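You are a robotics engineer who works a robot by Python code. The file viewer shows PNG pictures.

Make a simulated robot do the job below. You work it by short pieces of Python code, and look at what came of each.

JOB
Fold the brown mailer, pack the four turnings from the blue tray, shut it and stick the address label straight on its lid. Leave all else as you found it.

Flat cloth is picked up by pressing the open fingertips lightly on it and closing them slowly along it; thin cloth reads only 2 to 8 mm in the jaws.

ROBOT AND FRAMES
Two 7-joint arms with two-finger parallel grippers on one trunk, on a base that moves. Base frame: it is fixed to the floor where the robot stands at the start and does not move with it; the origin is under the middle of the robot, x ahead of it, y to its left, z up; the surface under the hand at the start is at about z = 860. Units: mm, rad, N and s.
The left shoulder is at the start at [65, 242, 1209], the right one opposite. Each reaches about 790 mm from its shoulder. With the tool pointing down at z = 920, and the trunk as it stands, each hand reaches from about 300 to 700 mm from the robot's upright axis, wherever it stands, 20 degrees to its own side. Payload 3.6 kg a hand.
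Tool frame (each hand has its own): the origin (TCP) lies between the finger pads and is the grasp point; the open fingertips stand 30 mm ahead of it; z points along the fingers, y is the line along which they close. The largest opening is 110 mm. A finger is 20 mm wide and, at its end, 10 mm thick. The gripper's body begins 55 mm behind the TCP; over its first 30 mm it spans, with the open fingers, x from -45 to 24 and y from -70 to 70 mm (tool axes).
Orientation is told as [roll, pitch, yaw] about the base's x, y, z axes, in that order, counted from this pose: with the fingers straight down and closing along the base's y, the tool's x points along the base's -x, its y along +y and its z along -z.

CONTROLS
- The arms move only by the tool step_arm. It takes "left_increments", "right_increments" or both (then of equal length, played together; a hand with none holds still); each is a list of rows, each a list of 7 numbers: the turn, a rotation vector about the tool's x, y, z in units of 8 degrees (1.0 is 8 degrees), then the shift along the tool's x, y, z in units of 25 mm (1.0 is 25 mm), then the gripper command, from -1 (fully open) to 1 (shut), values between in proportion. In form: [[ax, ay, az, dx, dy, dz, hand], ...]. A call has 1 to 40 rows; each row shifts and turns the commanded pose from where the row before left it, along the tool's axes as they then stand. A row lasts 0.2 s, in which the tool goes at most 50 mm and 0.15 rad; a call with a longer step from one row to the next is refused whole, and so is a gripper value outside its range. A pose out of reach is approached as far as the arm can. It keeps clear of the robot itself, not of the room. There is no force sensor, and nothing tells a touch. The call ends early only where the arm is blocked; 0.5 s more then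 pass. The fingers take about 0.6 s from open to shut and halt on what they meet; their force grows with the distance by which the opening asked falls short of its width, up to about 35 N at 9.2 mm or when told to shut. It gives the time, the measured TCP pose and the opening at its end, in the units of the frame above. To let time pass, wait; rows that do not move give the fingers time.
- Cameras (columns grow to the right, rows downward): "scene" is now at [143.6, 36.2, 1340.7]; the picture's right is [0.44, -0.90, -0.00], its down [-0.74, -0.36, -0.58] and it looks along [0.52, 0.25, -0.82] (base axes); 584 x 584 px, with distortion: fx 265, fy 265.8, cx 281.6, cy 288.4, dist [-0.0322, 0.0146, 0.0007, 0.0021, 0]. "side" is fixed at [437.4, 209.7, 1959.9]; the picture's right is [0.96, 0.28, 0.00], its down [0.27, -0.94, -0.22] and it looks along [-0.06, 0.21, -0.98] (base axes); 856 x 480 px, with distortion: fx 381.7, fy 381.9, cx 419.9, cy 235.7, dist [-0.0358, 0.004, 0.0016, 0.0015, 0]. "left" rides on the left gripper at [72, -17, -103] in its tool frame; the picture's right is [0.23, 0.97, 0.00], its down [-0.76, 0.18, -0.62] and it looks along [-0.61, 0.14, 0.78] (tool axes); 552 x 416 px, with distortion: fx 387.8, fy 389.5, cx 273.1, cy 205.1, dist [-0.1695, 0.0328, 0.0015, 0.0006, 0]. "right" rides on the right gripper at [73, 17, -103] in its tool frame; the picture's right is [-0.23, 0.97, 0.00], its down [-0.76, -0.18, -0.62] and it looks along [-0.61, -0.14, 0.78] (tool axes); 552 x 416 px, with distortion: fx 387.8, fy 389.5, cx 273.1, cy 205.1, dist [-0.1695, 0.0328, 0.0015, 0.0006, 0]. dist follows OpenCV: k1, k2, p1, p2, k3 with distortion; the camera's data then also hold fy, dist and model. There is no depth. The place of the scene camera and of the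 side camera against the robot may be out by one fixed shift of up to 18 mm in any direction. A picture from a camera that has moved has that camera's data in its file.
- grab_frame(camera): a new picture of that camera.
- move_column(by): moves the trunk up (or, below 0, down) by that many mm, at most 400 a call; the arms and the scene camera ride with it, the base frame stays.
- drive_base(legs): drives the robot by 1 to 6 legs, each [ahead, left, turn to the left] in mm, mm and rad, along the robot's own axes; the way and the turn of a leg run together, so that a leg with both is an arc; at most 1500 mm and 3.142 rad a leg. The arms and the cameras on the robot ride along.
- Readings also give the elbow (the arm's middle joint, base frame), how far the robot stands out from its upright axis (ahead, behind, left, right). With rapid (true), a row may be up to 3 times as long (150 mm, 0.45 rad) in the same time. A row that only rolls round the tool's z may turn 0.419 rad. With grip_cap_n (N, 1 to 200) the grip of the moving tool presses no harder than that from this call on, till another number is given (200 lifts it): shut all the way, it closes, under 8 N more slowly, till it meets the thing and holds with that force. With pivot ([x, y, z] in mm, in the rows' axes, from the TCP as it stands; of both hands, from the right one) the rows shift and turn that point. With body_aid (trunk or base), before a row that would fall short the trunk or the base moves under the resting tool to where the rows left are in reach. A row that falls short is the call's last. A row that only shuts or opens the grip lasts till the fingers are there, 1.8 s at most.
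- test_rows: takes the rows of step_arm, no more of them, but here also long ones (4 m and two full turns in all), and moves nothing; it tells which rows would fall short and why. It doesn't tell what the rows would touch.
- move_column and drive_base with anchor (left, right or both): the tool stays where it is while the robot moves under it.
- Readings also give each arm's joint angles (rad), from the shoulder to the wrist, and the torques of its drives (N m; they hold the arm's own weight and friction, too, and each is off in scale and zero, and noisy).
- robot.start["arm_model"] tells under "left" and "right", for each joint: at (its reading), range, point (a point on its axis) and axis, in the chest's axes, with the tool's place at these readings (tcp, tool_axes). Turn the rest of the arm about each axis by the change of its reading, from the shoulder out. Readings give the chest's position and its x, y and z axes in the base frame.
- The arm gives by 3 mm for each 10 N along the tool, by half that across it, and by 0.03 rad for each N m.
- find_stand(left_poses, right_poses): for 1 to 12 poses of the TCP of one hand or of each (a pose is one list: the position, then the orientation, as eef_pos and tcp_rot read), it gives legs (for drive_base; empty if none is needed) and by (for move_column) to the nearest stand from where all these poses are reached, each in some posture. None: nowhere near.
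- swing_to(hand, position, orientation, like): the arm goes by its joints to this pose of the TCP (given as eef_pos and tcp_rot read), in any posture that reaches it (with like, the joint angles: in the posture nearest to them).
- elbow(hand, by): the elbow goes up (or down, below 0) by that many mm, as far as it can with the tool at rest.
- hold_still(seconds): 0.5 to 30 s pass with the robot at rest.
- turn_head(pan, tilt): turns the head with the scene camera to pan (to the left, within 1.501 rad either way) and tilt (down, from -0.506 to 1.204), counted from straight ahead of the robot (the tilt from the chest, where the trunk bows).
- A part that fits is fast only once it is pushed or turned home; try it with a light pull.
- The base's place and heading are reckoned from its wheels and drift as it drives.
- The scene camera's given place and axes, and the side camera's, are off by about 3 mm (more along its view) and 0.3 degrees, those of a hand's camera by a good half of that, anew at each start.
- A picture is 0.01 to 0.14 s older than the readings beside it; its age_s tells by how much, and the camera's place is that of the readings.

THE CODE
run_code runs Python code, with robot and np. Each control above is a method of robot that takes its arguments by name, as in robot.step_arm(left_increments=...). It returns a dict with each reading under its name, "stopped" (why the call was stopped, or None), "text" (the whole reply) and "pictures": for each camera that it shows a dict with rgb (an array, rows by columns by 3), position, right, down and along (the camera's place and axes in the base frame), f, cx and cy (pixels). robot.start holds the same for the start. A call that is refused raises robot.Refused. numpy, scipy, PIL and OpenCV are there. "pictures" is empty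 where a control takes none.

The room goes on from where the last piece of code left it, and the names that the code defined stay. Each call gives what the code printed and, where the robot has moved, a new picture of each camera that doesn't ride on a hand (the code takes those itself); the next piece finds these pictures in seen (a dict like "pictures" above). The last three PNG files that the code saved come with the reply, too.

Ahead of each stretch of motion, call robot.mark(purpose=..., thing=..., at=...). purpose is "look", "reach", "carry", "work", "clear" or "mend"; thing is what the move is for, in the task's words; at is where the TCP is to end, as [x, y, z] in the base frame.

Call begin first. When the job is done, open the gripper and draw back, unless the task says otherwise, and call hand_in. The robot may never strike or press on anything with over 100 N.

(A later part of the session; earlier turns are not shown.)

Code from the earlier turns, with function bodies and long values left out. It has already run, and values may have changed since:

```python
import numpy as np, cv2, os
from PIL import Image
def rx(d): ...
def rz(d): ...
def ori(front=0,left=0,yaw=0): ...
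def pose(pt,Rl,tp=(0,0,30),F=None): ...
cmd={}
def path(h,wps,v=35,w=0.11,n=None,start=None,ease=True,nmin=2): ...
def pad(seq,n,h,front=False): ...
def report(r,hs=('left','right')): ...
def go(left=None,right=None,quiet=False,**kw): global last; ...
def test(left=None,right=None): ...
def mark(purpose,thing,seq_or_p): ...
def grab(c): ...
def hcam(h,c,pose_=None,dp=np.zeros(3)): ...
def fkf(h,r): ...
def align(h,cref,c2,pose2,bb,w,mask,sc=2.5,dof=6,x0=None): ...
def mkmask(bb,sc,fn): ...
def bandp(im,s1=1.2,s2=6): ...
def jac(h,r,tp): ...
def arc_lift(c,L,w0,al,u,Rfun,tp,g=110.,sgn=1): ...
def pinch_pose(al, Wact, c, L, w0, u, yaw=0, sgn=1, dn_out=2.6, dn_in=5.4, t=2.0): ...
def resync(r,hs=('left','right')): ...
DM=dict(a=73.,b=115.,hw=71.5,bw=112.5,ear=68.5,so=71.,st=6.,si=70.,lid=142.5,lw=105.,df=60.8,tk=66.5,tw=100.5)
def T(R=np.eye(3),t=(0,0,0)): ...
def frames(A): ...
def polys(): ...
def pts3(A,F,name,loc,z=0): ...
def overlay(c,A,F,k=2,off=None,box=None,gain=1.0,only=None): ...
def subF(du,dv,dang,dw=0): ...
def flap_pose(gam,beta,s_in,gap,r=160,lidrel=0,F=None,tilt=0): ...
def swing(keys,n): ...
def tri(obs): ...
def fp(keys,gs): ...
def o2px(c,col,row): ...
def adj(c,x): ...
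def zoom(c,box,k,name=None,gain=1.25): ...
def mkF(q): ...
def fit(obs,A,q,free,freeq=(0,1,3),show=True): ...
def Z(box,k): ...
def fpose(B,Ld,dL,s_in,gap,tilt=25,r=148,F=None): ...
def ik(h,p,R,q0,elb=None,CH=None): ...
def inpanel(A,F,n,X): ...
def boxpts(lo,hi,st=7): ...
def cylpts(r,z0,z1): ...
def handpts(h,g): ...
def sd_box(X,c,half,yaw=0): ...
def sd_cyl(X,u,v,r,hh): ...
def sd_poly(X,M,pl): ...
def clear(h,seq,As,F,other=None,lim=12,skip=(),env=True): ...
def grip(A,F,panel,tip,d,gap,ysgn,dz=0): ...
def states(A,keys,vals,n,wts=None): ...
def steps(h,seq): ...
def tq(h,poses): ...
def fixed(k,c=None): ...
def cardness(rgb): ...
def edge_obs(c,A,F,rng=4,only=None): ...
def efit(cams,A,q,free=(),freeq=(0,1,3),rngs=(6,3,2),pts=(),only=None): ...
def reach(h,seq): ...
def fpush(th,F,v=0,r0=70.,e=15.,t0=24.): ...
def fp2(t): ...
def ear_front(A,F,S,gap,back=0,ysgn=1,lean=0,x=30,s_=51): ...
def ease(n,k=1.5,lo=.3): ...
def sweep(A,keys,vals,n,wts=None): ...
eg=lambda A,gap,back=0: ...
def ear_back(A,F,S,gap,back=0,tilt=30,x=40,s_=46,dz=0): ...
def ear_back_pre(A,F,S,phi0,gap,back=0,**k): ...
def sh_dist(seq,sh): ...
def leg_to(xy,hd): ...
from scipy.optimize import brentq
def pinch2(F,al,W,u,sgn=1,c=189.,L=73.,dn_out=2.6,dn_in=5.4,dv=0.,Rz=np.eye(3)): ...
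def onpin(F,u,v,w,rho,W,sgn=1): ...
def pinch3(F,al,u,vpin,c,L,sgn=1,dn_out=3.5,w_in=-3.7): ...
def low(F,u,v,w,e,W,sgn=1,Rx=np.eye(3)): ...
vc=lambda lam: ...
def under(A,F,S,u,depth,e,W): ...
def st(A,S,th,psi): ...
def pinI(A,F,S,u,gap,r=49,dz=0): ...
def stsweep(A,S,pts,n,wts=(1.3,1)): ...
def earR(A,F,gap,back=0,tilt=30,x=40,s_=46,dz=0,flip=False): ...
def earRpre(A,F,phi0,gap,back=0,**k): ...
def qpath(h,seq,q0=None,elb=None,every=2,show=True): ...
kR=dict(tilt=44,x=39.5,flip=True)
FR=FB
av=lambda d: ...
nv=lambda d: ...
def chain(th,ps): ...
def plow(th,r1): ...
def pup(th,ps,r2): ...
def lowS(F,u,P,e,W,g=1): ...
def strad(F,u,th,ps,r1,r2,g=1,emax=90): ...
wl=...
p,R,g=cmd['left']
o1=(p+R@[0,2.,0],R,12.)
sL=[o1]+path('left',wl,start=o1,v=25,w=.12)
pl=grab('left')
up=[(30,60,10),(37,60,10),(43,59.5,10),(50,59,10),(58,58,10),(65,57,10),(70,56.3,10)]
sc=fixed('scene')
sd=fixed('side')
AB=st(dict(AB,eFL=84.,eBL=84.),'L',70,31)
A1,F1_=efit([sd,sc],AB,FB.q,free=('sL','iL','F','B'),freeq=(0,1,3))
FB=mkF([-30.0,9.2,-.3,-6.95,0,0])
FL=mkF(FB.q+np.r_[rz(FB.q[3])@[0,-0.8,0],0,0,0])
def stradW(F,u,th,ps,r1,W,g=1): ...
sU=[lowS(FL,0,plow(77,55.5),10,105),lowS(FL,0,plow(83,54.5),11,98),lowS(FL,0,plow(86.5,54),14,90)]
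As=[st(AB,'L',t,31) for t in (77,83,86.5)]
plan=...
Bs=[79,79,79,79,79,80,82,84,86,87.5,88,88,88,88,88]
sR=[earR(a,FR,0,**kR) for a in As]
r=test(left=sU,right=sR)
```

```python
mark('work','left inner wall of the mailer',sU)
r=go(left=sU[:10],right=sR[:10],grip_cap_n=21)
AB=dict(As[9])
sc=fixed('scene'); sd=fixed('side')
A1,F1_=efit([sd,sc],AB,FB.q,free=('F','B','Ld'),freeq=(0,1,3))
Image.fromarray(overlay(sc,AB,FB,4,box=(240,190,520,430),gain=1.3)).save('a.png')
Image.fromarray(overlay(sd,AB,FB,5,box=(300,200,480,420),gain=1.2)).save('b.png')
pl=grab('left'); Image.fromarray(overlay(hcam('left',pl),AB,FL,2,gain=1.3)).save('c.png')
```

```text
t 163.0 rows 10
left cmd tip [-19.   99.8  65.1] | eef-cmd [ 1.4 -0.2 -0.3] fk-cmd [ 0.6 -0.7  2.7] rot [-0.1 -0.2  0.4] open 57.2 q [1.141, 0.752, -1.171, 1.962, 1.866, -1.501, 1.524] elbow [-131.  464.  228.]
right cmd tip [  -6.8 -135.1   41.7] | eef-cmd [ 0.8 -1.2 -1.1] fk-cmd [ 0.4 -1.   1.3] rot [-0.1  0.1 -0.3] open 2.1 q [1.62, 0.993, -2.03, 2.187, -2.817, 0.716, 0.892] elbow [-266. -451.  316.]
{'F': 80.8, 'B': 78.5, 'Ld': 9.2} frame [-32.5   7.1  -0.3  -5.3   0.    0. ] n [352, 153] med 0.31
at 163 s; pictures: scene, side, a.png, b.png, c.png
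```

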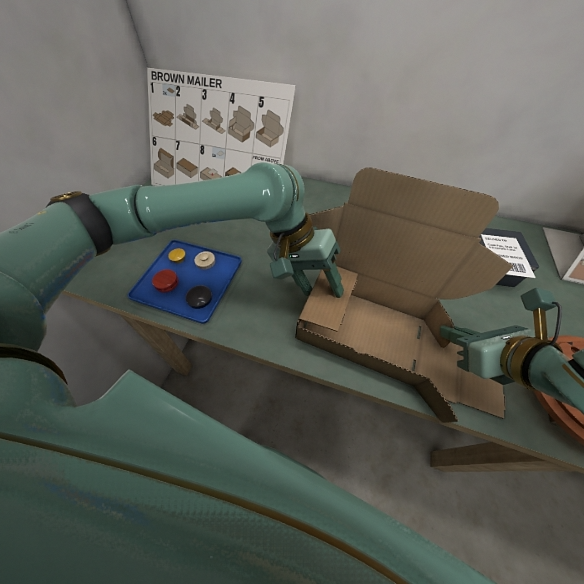

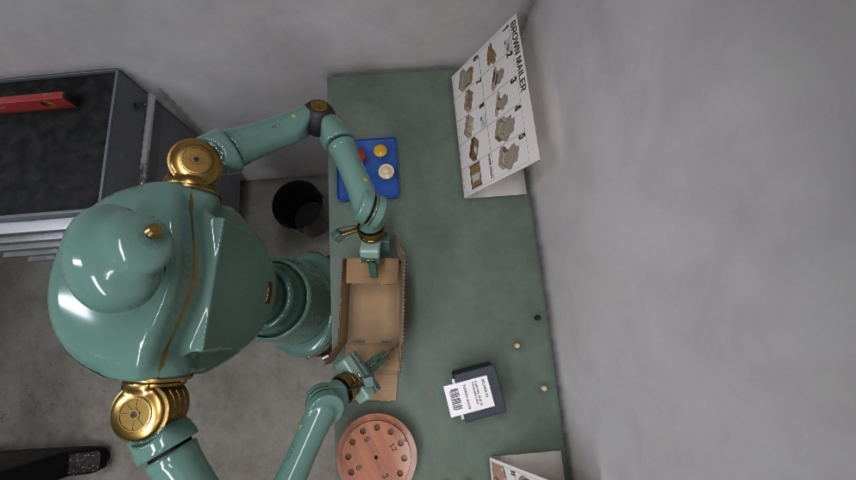

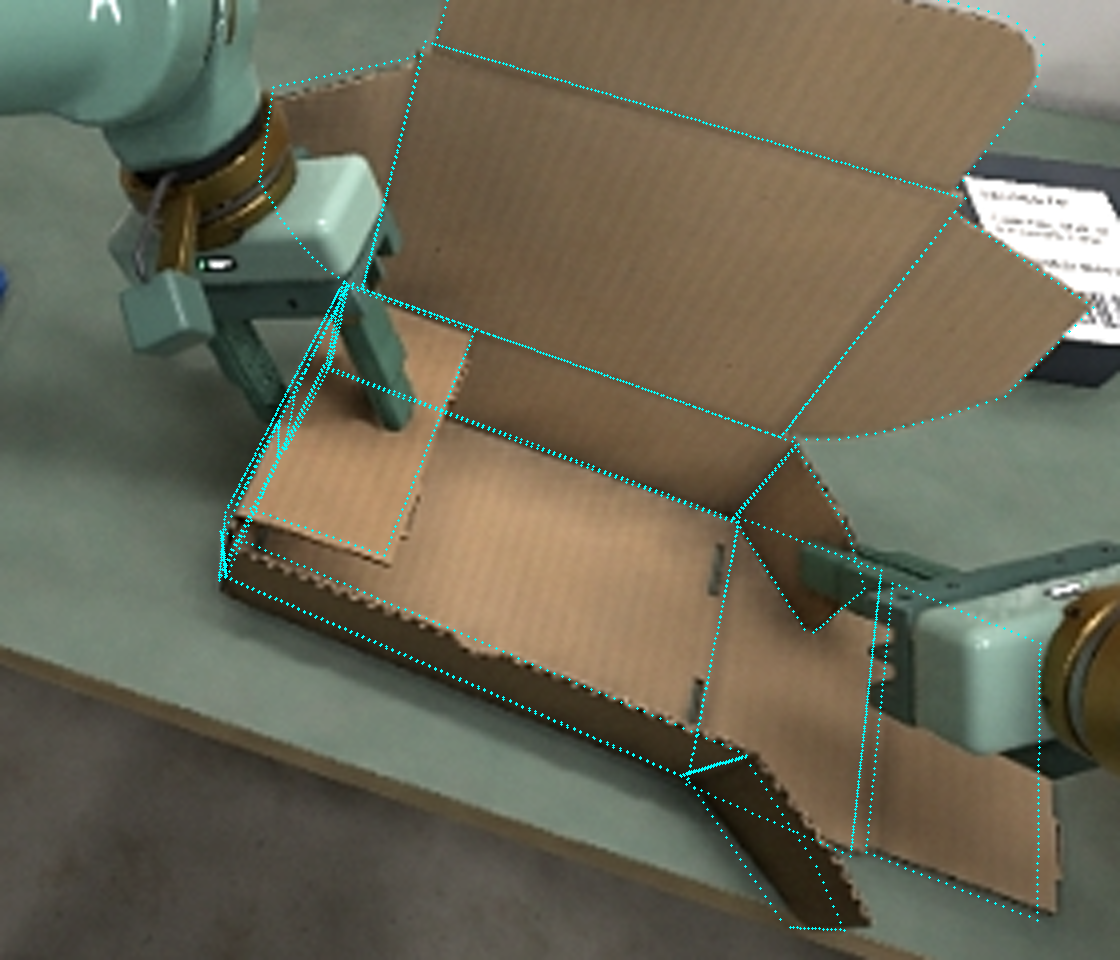

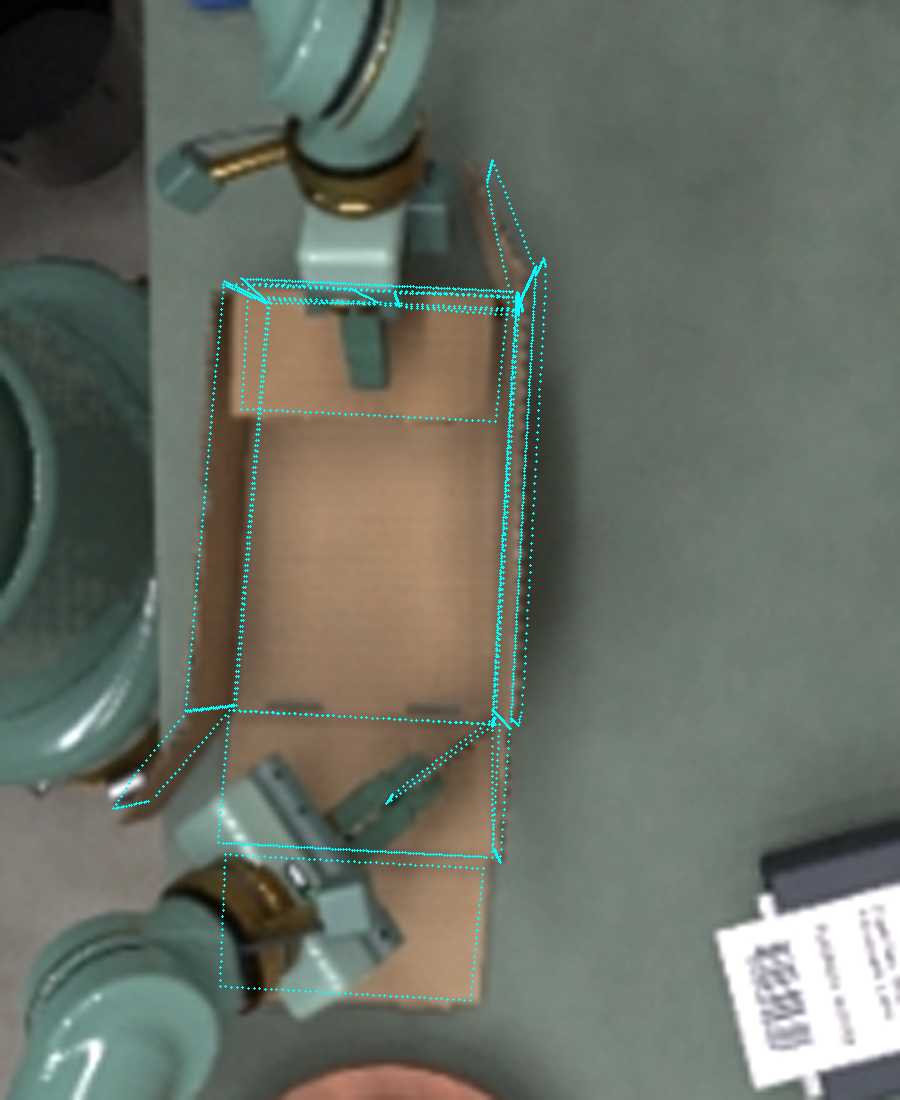

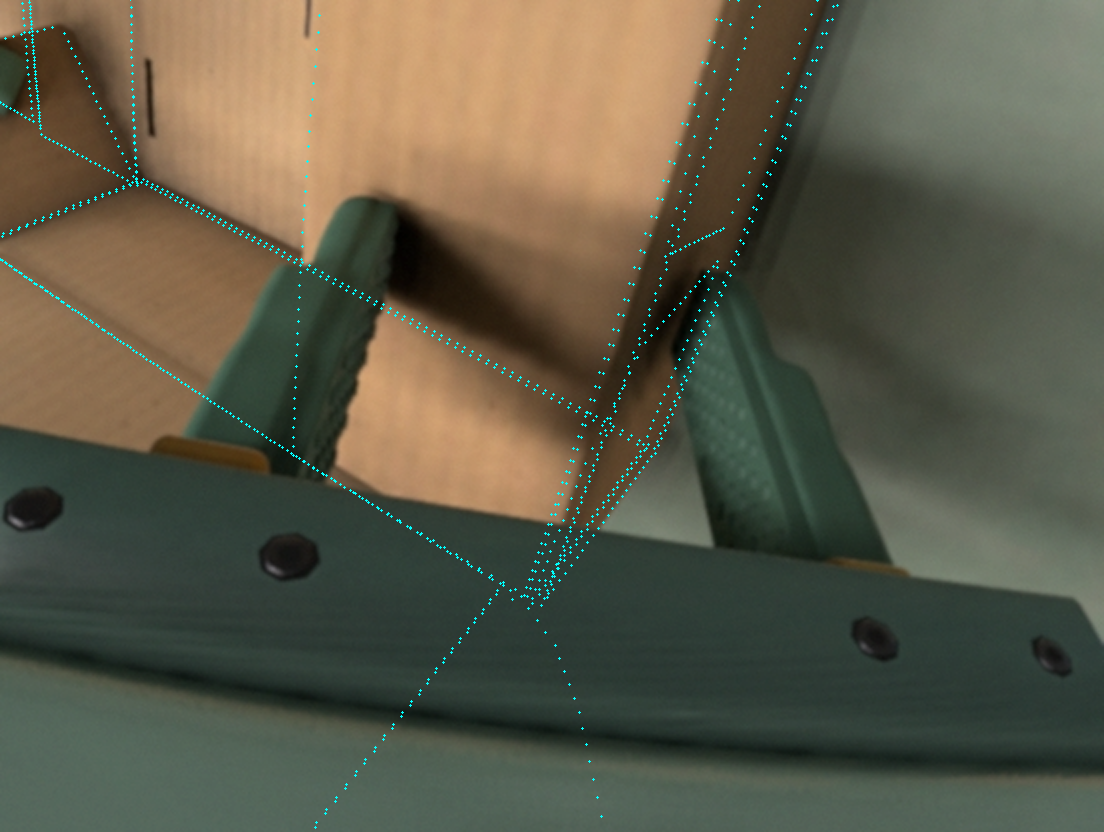

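```python
FB=mkF([-32.6,7.1,-.3,-5.3,0,0]); FLn=mkF(FB.q+np.r_[rz(FB.q[3])@[-.7,-0.3,0],0,0,0])
p,R,g=cmd['left']; UL=float(FLn.l(p+30*R[:,2])[0]); print(UL)
def blendF(Fa,Fb,x): return mkF(Fa.q*(1-x)+Fb.q*x)
sU=[]; As=[]
for (th,ps,r1,W),x in zip(plan[7:],[.4,.7,.9,1,1]):
    Fx=blendF(FL,FLn,x); q,e,r2=stradW(Fx,UL*x,th,ps,r1,W); sU.append(q); As.append(st(AB,'L',th,ps))
FL=FLn
def clampP(F,u,ps,r2,g=1,dW=0,dh=0):
    b=pup(90,ps,r2); vo=DM['b']+1; W=vo-b[0]+dW
    return lowS(F,u,(vo,b[1]+dh),90,W,g)
for ps,r2 in ((140,43),(150,44),(160,45)):
    sU.append(clampP(FL,UL,ps,r2)); As.append(st(AB,'L',90,ps))
print([round(q[2],1) for q in sU],steps('left',sU)); clear('left',sU,As,FB,lim=20,skip=('sL','eFL','eBL'))
mark('work','left inner wall of the mailer',sU)
r=go(left=sU); report(r,('right',))
AB=dict(As[-1],F=84.)
sc=fixed('scene'); sd=fixed('side')
Image.fromarray(overlay(sc,AB,FB,4,box=(240,190,520,430),gain=1.3)).save('a.png')
Image.fromarray(overlay(sd,AB,FB,5,box=(300,200,480,420),gain=1.2)).save('b.png')
pl=grab('left'); Image.fromarray(overlay(hcam('left',pl),AB,FL,2,gain=1.5)).save('c.png')
```

```text
5.724161432962919
[53.5, 49.5, 46.0, 42.5, 39.0, 35.0, 29.7, 23.2] (np.float64(0.124), np.float64(7.3))
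left clear: {'f-/iL': (-0.1, 0), 'f+/mL': (0.7, 4), 'f+/iL': (5.4, 5), 'body/dL': (13.2, 0), 'f-/mL': (15.7, 7)}
t 165.0 rows 8
left cmd tip [-17.9 111.6  30.3] | eef-cmd [ 0.4 -1.3  2.8] fk-cmd [-0.2 -0.9  3.7] rot [-0.3 -0.5  0.5] open 24.1 q [1.396, 0.518, -1.506, 1.859, 1.892, -1.892, 1.972] elbow [-82. 394. 262.]
right cmd tip [  -6.8 -135.1   41.7] | eef-cmd [ 0.1 -2.7 -1.4] fk-cmd [-0.2 -2.4 -1.1] rot [-0.1  0.3 -0.1] open 2.1 q [1.623, 0.995, -2.033, 2.18, -2.805, 0.702, 0.885] elbow [-264. -450.  322.]
at 165 s; pictures: scene, side, a.png, b.png, c.png
```

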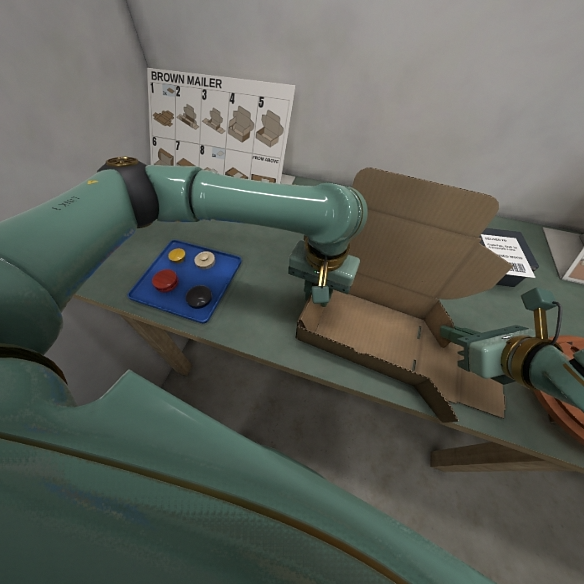

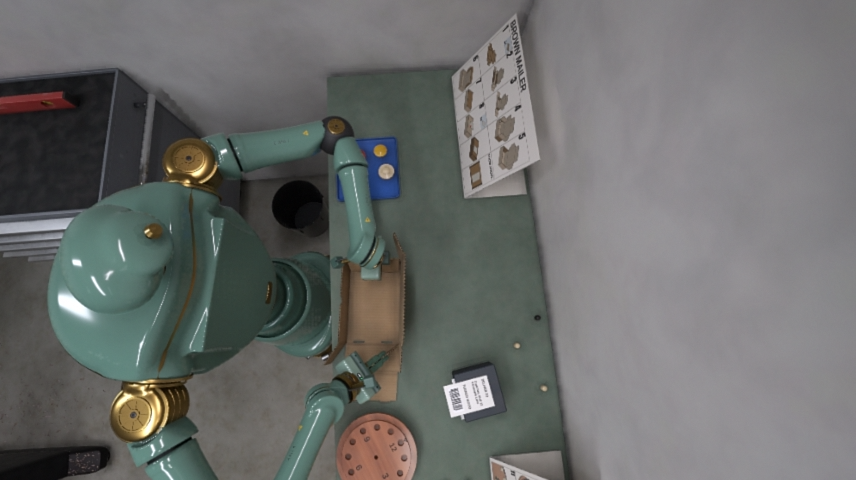

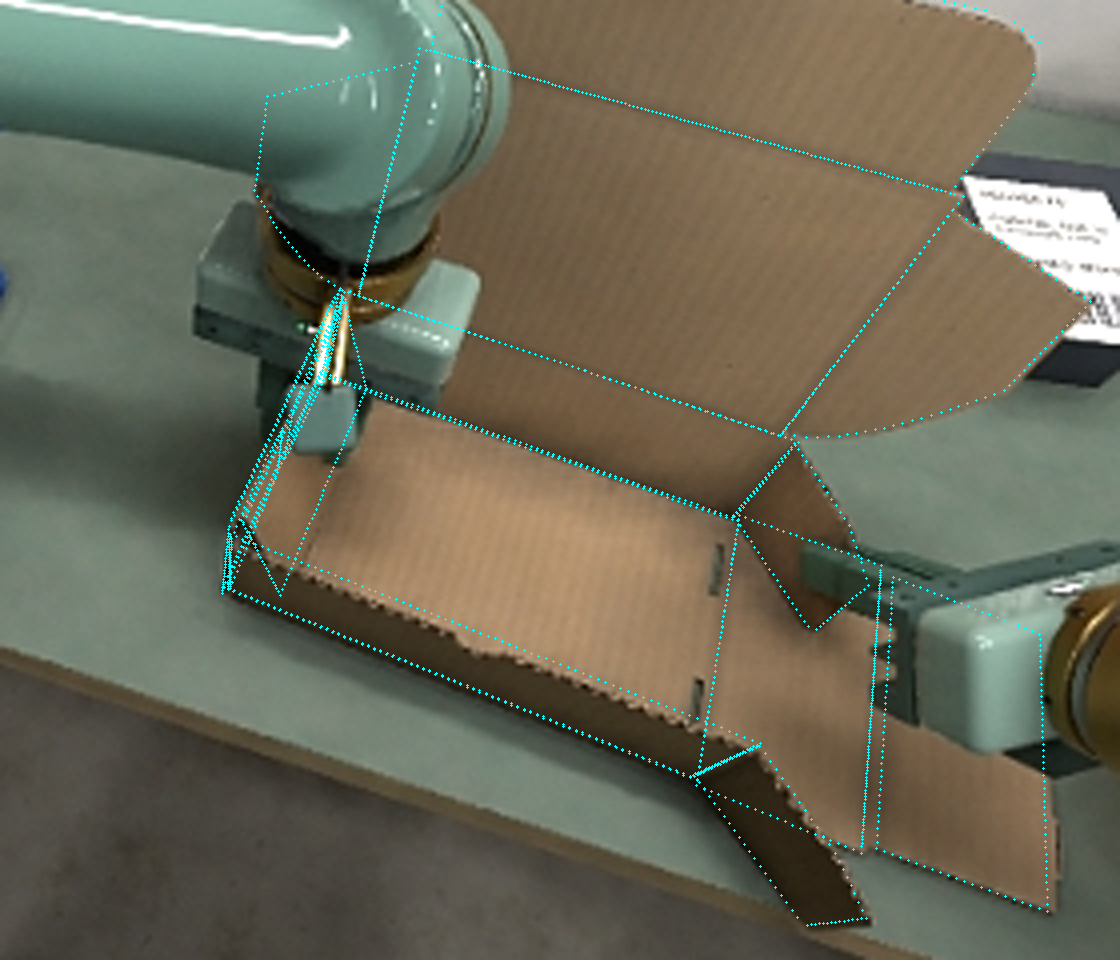

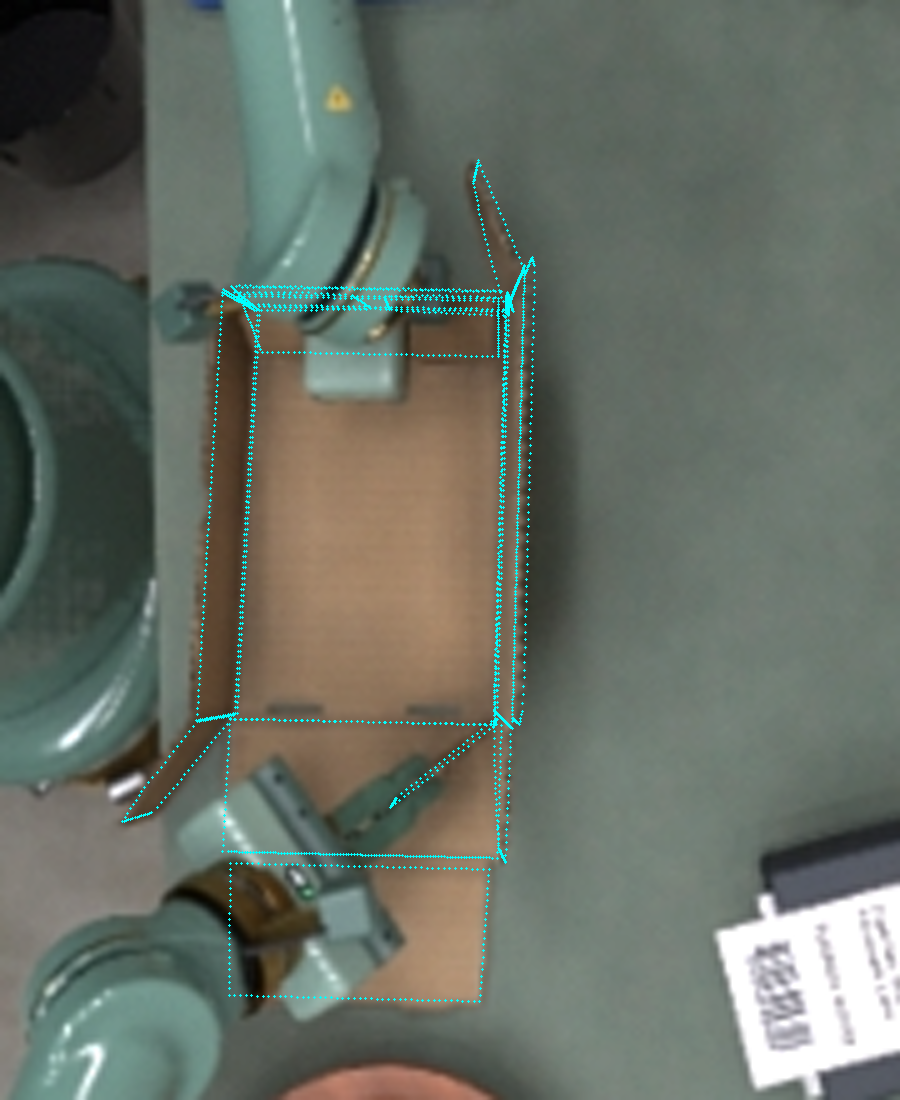

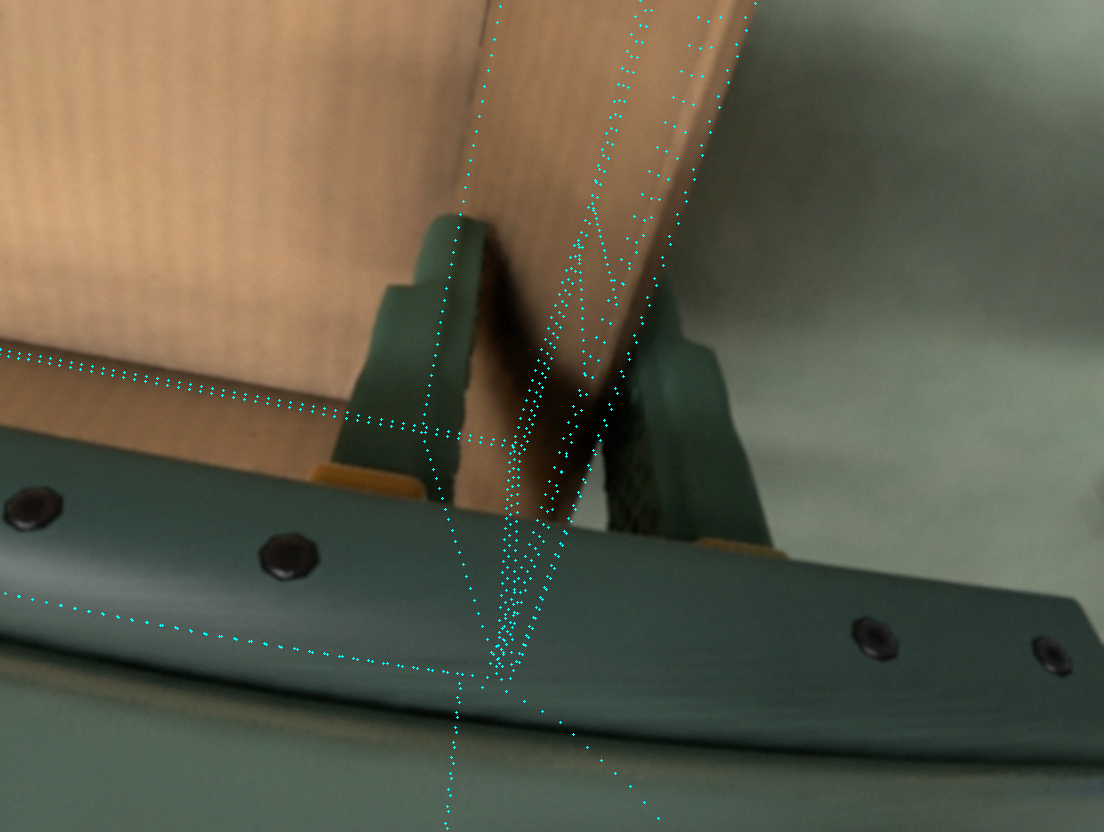

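```python
q1=clampP(FL,UL,167,45.5); q2=clampP(FL,UL,174,46); q3=clampP(FL,UL,180,47)
sC=[q1,q2,(q3[0],q3[1],6.),(q3[0]-np.array([0,0,2.]),q3[1],0.),(q3[0]-np.array([0,0,4.5]),q3[1],0.),(q3[0]-np.array([0,0,7.]),q3[1],0.)]
print([round(q[2],1) for q in sC],steps('left',sC))
mark('work','left inner wall of the mailer',sC)
r=go(left=sC); report(r,('right',)); print(r['text'][:600])
AB=st(AB,'L',90,180)
sc=fixed('scene'); sd=fixed('side')
Image.fromarray(overlay(sc,AB,FB,4,box=(240,190,520,430),gain=1.3)).save('a.png')
pl=grab('left'); Image.fromarray(overlay(hcam('left',pl,dp=np.array([0,0,5.])),AB,FL,2,gain=1.5)).save('b.png')
pr_=grab('right'); zoom(pr_,(0,0,552,416),2,'c.png',gain=1.4);
```

```text
[18.2, 12.8, 6.0, 0.0, 0.0, 0.0] (np.float64(0.0), np.float64(3.6))
t 167.2 rows 6
left cmd tip [-17.2 119.2  17.2] | eef-cmd [ 1.5 -0.3  5.8] fk-cmd [ 0.1 -0.8  5.7] rot [-0.1 -0.2  0.4] open 8.7 q [1.37, 0.538, -1.506, 1.854, 1.868, -1.874, 1.939] elbow [-88. 399. 260.]
right cmd tip [  -6.8 -135.1   41.7] | eef-cmd [-0.4 -0.8 -0.2] fk-cmd [-0.8 -1.5 -1.4] rot [-0.   0.2  0. ] open 2.1 q [1.623, 0.993, -2.033, 2.183, -2.805, 0.707, 0.883] elbow [-264. -450.  322.]
time_s: 167.2
left_eef_pos: [276.9, 332.9, 914.5]
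left_tcp_rot: [-0.002, -0.003, 0.257]
left_gripper_width: 8.7
left_joint angles: [1.37, 0.538, -1.506, 1.854, 1.868, -1.874, 1.939]
left_joint torques: [7.65, 0.05, 1.41, 0.87, 0.41, 0.25, -0.07]
left_elbow: [114.2, 572.7, 1121.7]
right_eef_pos: [358.2, 79.0, 924.6]
right_tcp_rot: [-0.041, 0.765, -2.261]
right_gripper_width: 2.1
right_joint angles: [1.623, 0.993, -2.033, 2.183, -2.805, 0.707, 0.883]
right_joint torques: [8.59, 0.71, 4.81, 1.29, -0.19, -0.57, -0.26]
right_elbow: [234.0, -286.2, 1183.2]
left joints allow a turn about the tool's z
at 167 s; pictures: scene, side, a.png, b.png, c.png
```

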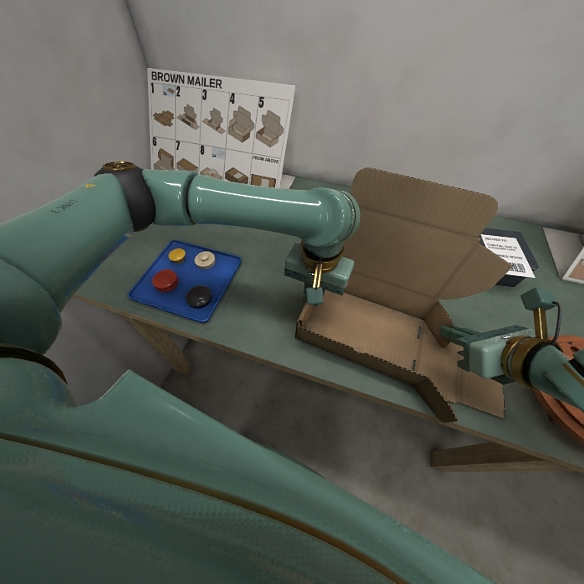

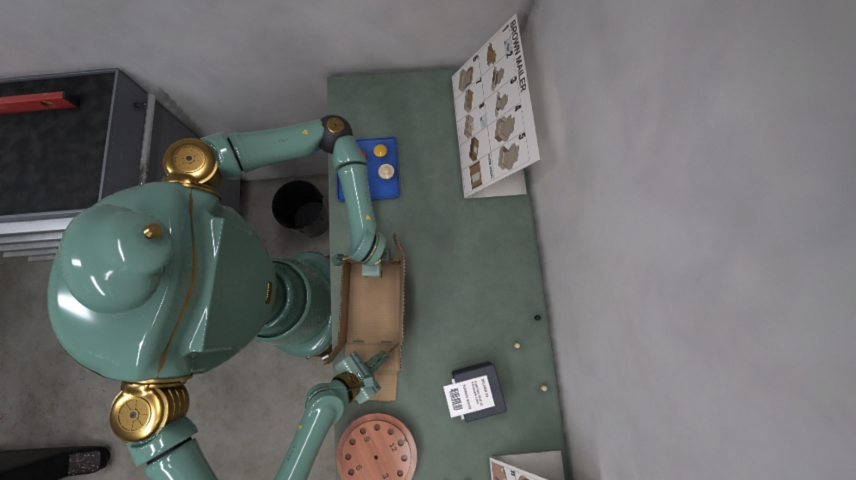

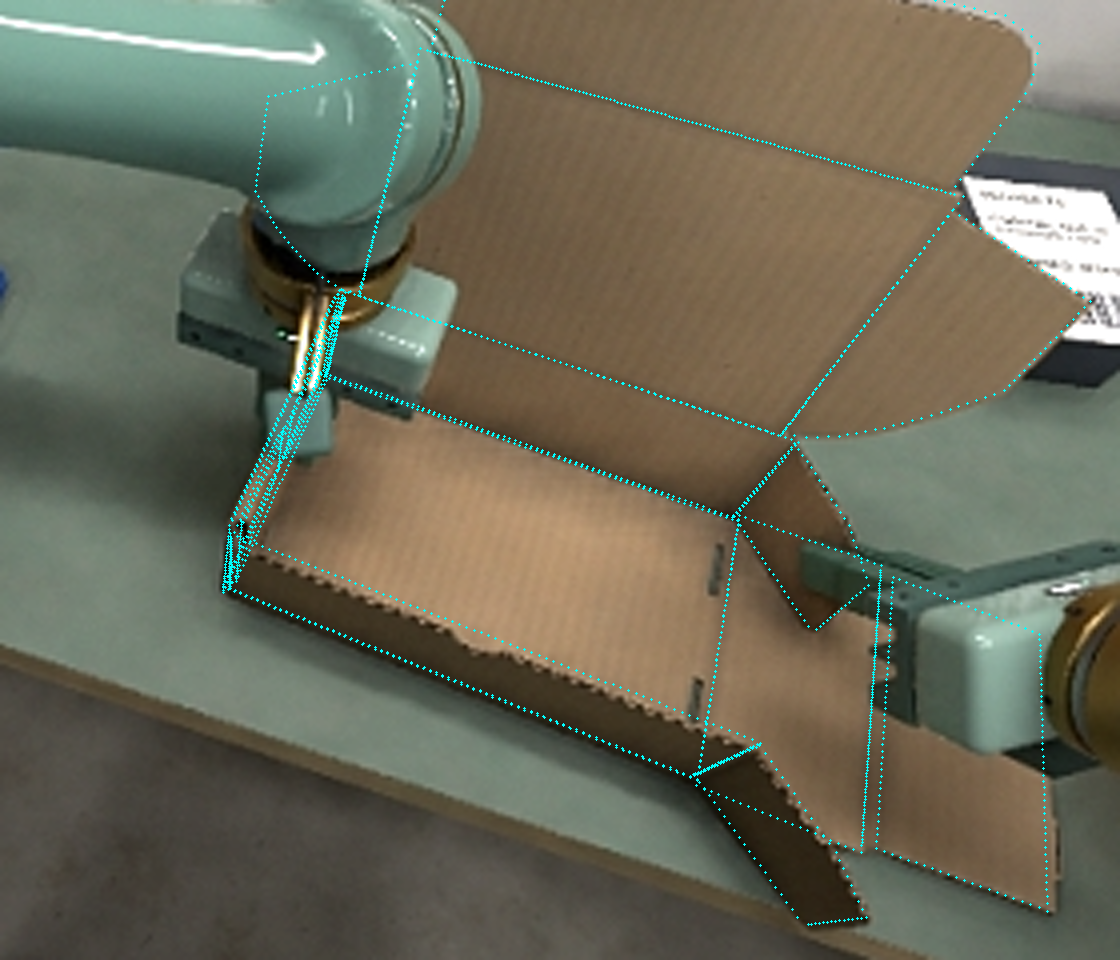

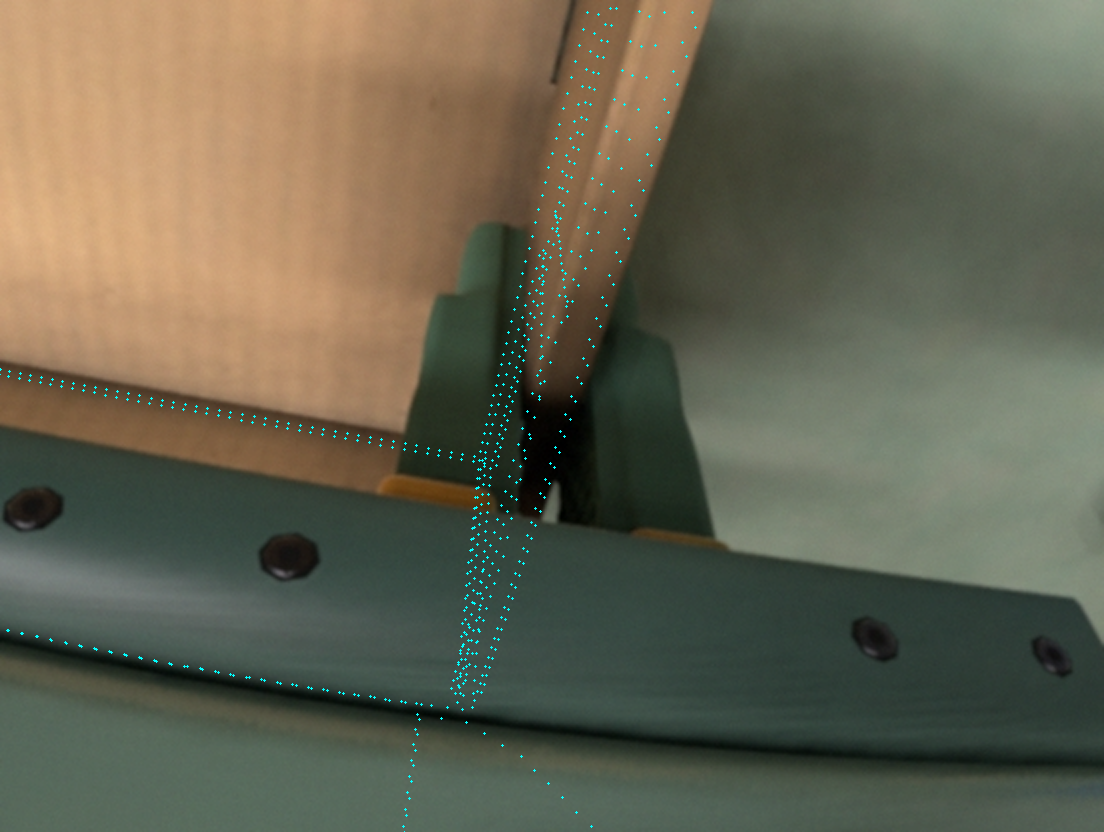

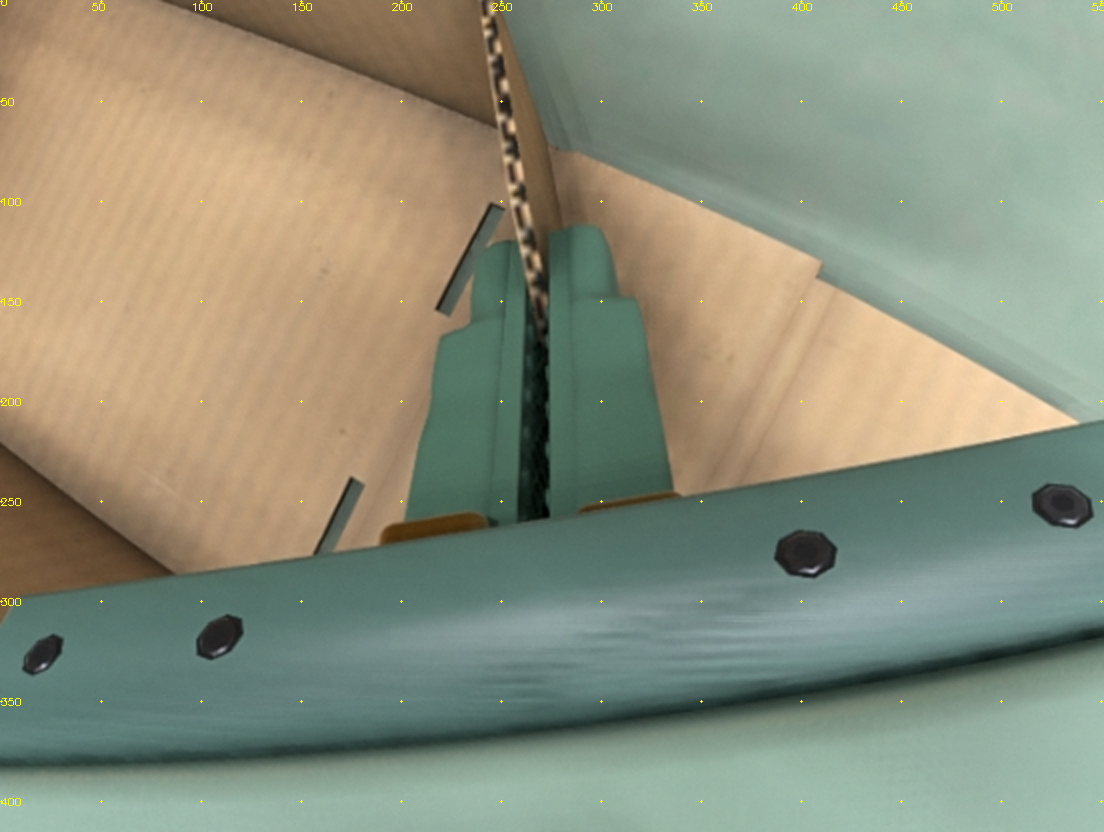

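```python
print(r['text'][600:])
zoom(pl,(220,0,380,160),6,'a.png',gain=1.7)
zoom(sc,(285,270,365,350),12,'b.png',gain=1.7);
```

```text
of: [5.236, -1.047]
trunk travel left (down, up): [-323.0, 440.0]
robot x, y, heading: [-124.3, 132.0, 0.224]
stands out: [490.0, 288.0, 436.0, 560.0]
chest position: [-80.5, 142.3, 1210.3]
chest axes: [[0.9668, 0.2221, -0.1259], [-0.2239, 0.9746, 0.0002], [0.1227, 0.028, 0.992]]
head pan, tilt: [0.45, 0.955]
at 167 s; pictures: a.png, b.png
```

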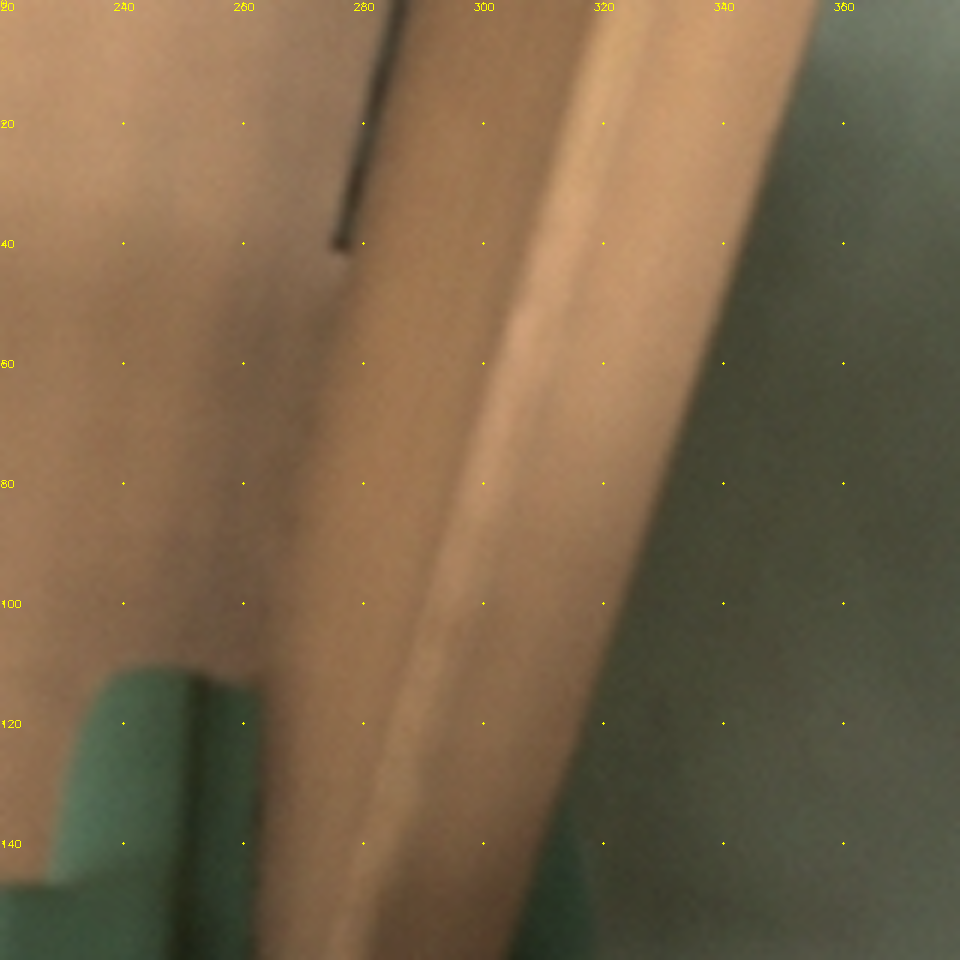

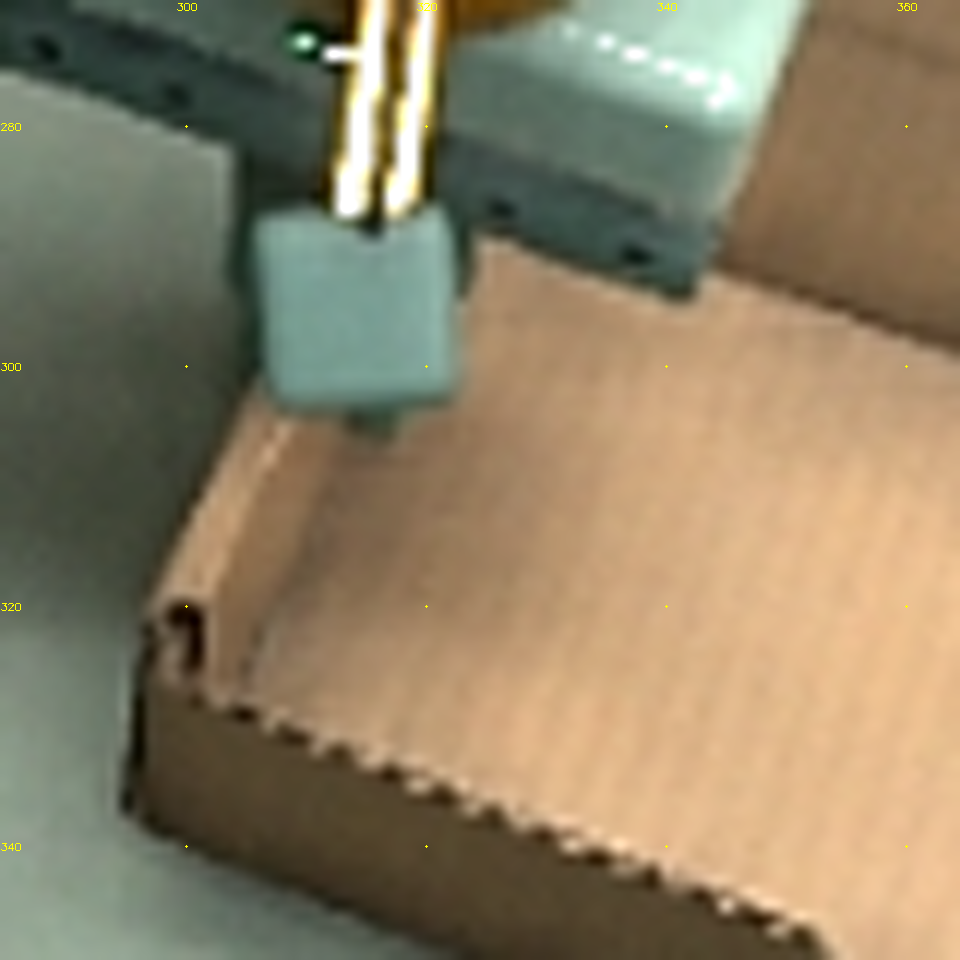

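```python
p,R,g=cmd['left']; p1=p+np.array([0,0,5.])
sO=[(p1,R,0.),(p1-R@[0,2.5,0],R,15.),(p1-R@[0,7,0],R,25.)]
mark('clear','left inner wall of the mailer',sO)
r=go(left=sO); report(r,('right',))
sc=fixed('scene'); pl=grab('left')
zoom(pl,(180,0,400,260),4,'a.png',gain=1.7)
zoom(sc,(285,270,365,350),12,'b.png',gain=1.7);
```

```text
t 168.5 rows 3
left cmd tip [-17.8 112.2  22.2] | eef-cmd [1.  0.4 0.3] fk-cmd [0.  0.8 1.5] rot [-0.  -0.1  0.5] open 25.0 q [1.375, 0.517, -1.513, 1.843, 1.868, -1.876, 1.955] elbow [-84. 394. 256.]
right cmd tip [  -6.8 -135.1   41.7] | eef-cmd [ 0.7 -0.7 -0.4] fk-cmd [-0.5 -0.2  0.4] rot [0.  0.3 0.1] open 2.1 q [1.625, 0.993, -2.033, 2.182, -2.801, 0.703, 0.883] elbow [-264. -450.  322.]
at 168 s; pictures: scene, side, a.png, b.png
```

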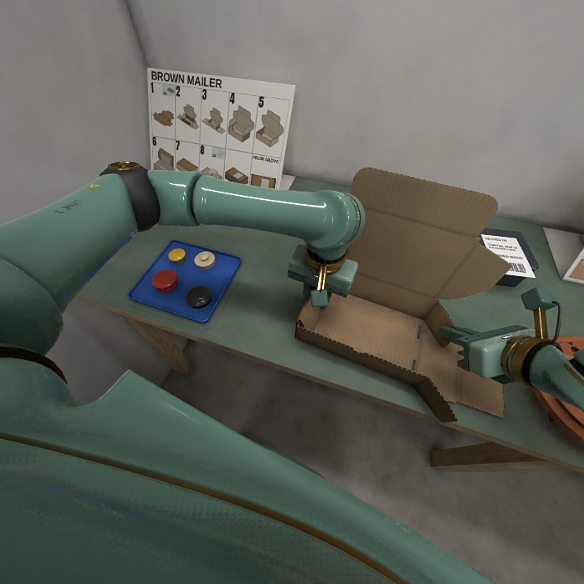

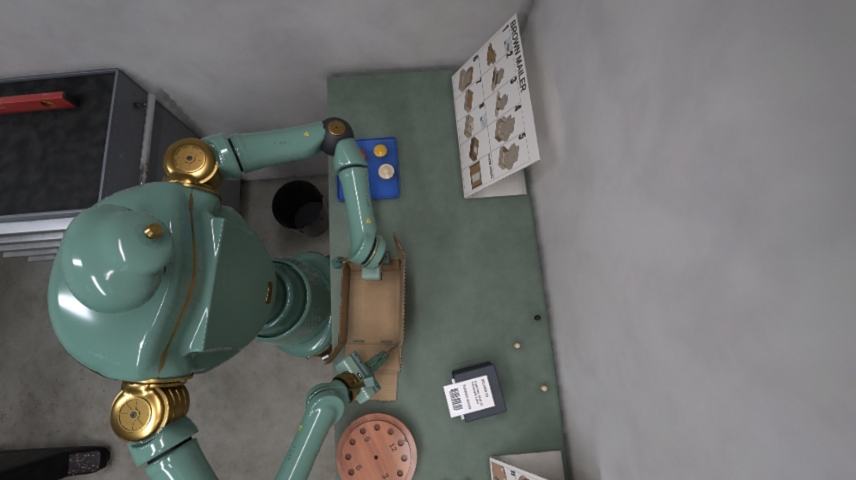

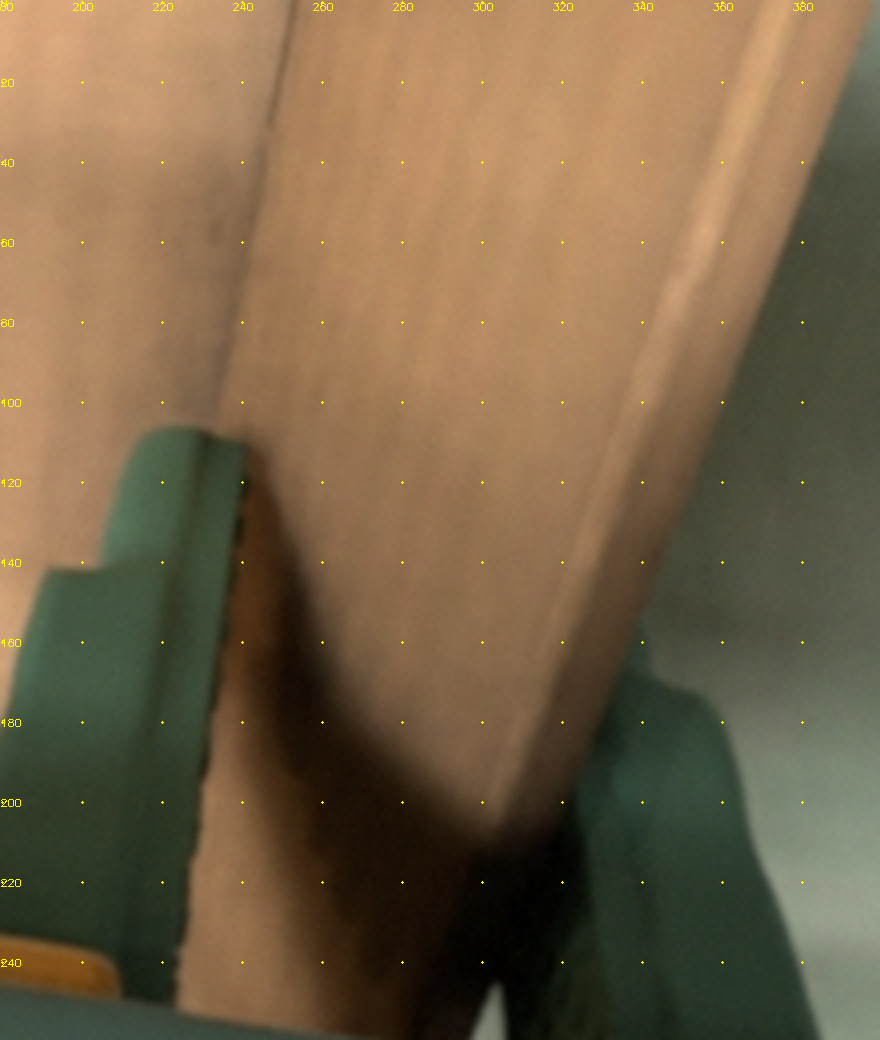

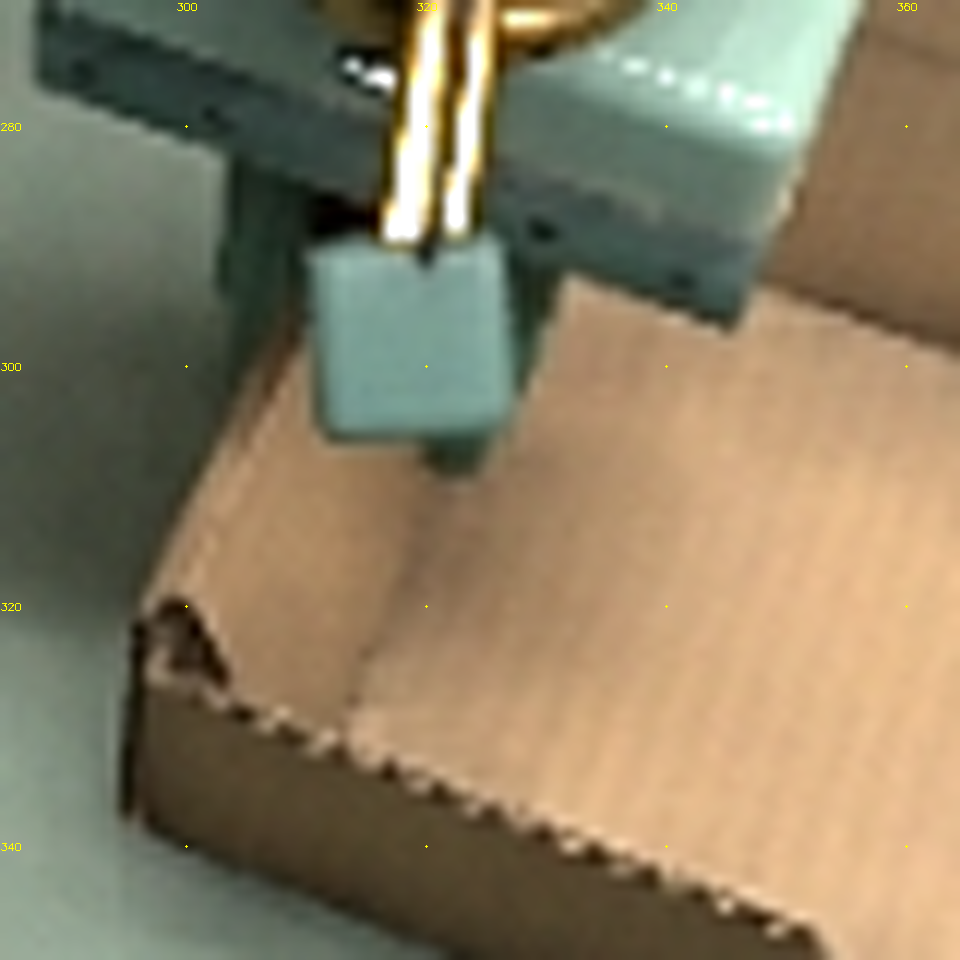

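```python
def seat(F,U,wt,tau,dl,W,g=1,vo=116.5,Wg=None):
    vt=vo-W/2+(72.5-wt)*np.tan(np.radians(dl))
    return (*pose((U,g*vt,wt),rx(g*dl)@ori(front=tau),F=F),float(W if Wg is None else Wg))
sT=[seat(FL,UL,wt,tau,dl,W) for wt,tau,dl,W in [(23,5,0,25),(24,12,0,25),(25,19,.3,21.5),(25,26,1,18),(24.5,32,2.5,15),(23,35,4,11.8)]]
def press(F,U,wts,tau=35,dl=4,W=11.8,Wg=None,g=1,vo=116.5,wt0=18):
    p,R,_=seat(F,U,wt0,tau,dl,W,g,vo); return [(p+np.array([0,0,w-wt0]),R,float(W if Wg is None else Wg)) for w in wts]
sP=press(FL,UL,[19,15,11,8])
AB['F']=81.
print(steps('left',sT+sP)); clear('left',sT+sP[:2],AB,FB,('right',cmd['right']),lim=20,skip=('eFL','eBL')); r=test(left=sT+sP)
```

```text
(np.float64(0.123), np.float64(4.2))
left clear: {'f+/mL': (-1.0, 0), 'f+/sL': (-1.0, 2), 'body/mL': (-0.5, 7), 'f-/iL': (0.7, 7), 'body/sL': (1.6, 7), 'body/iL': (2.4, 7), 'f-/mL': (4.8, 6), 'f+/iL': (4.8, 7), 'f-/base': (6.2, 7), 'f-/sL': (6.7, 7), 'f-/table': (7.9, 7), 'f+/base': (8.6, 7), 'f+/table': (9.4, 7), 'body/F': (13.3, 7)}
every row is in reach
at 168 s; pictures: scene, side
```

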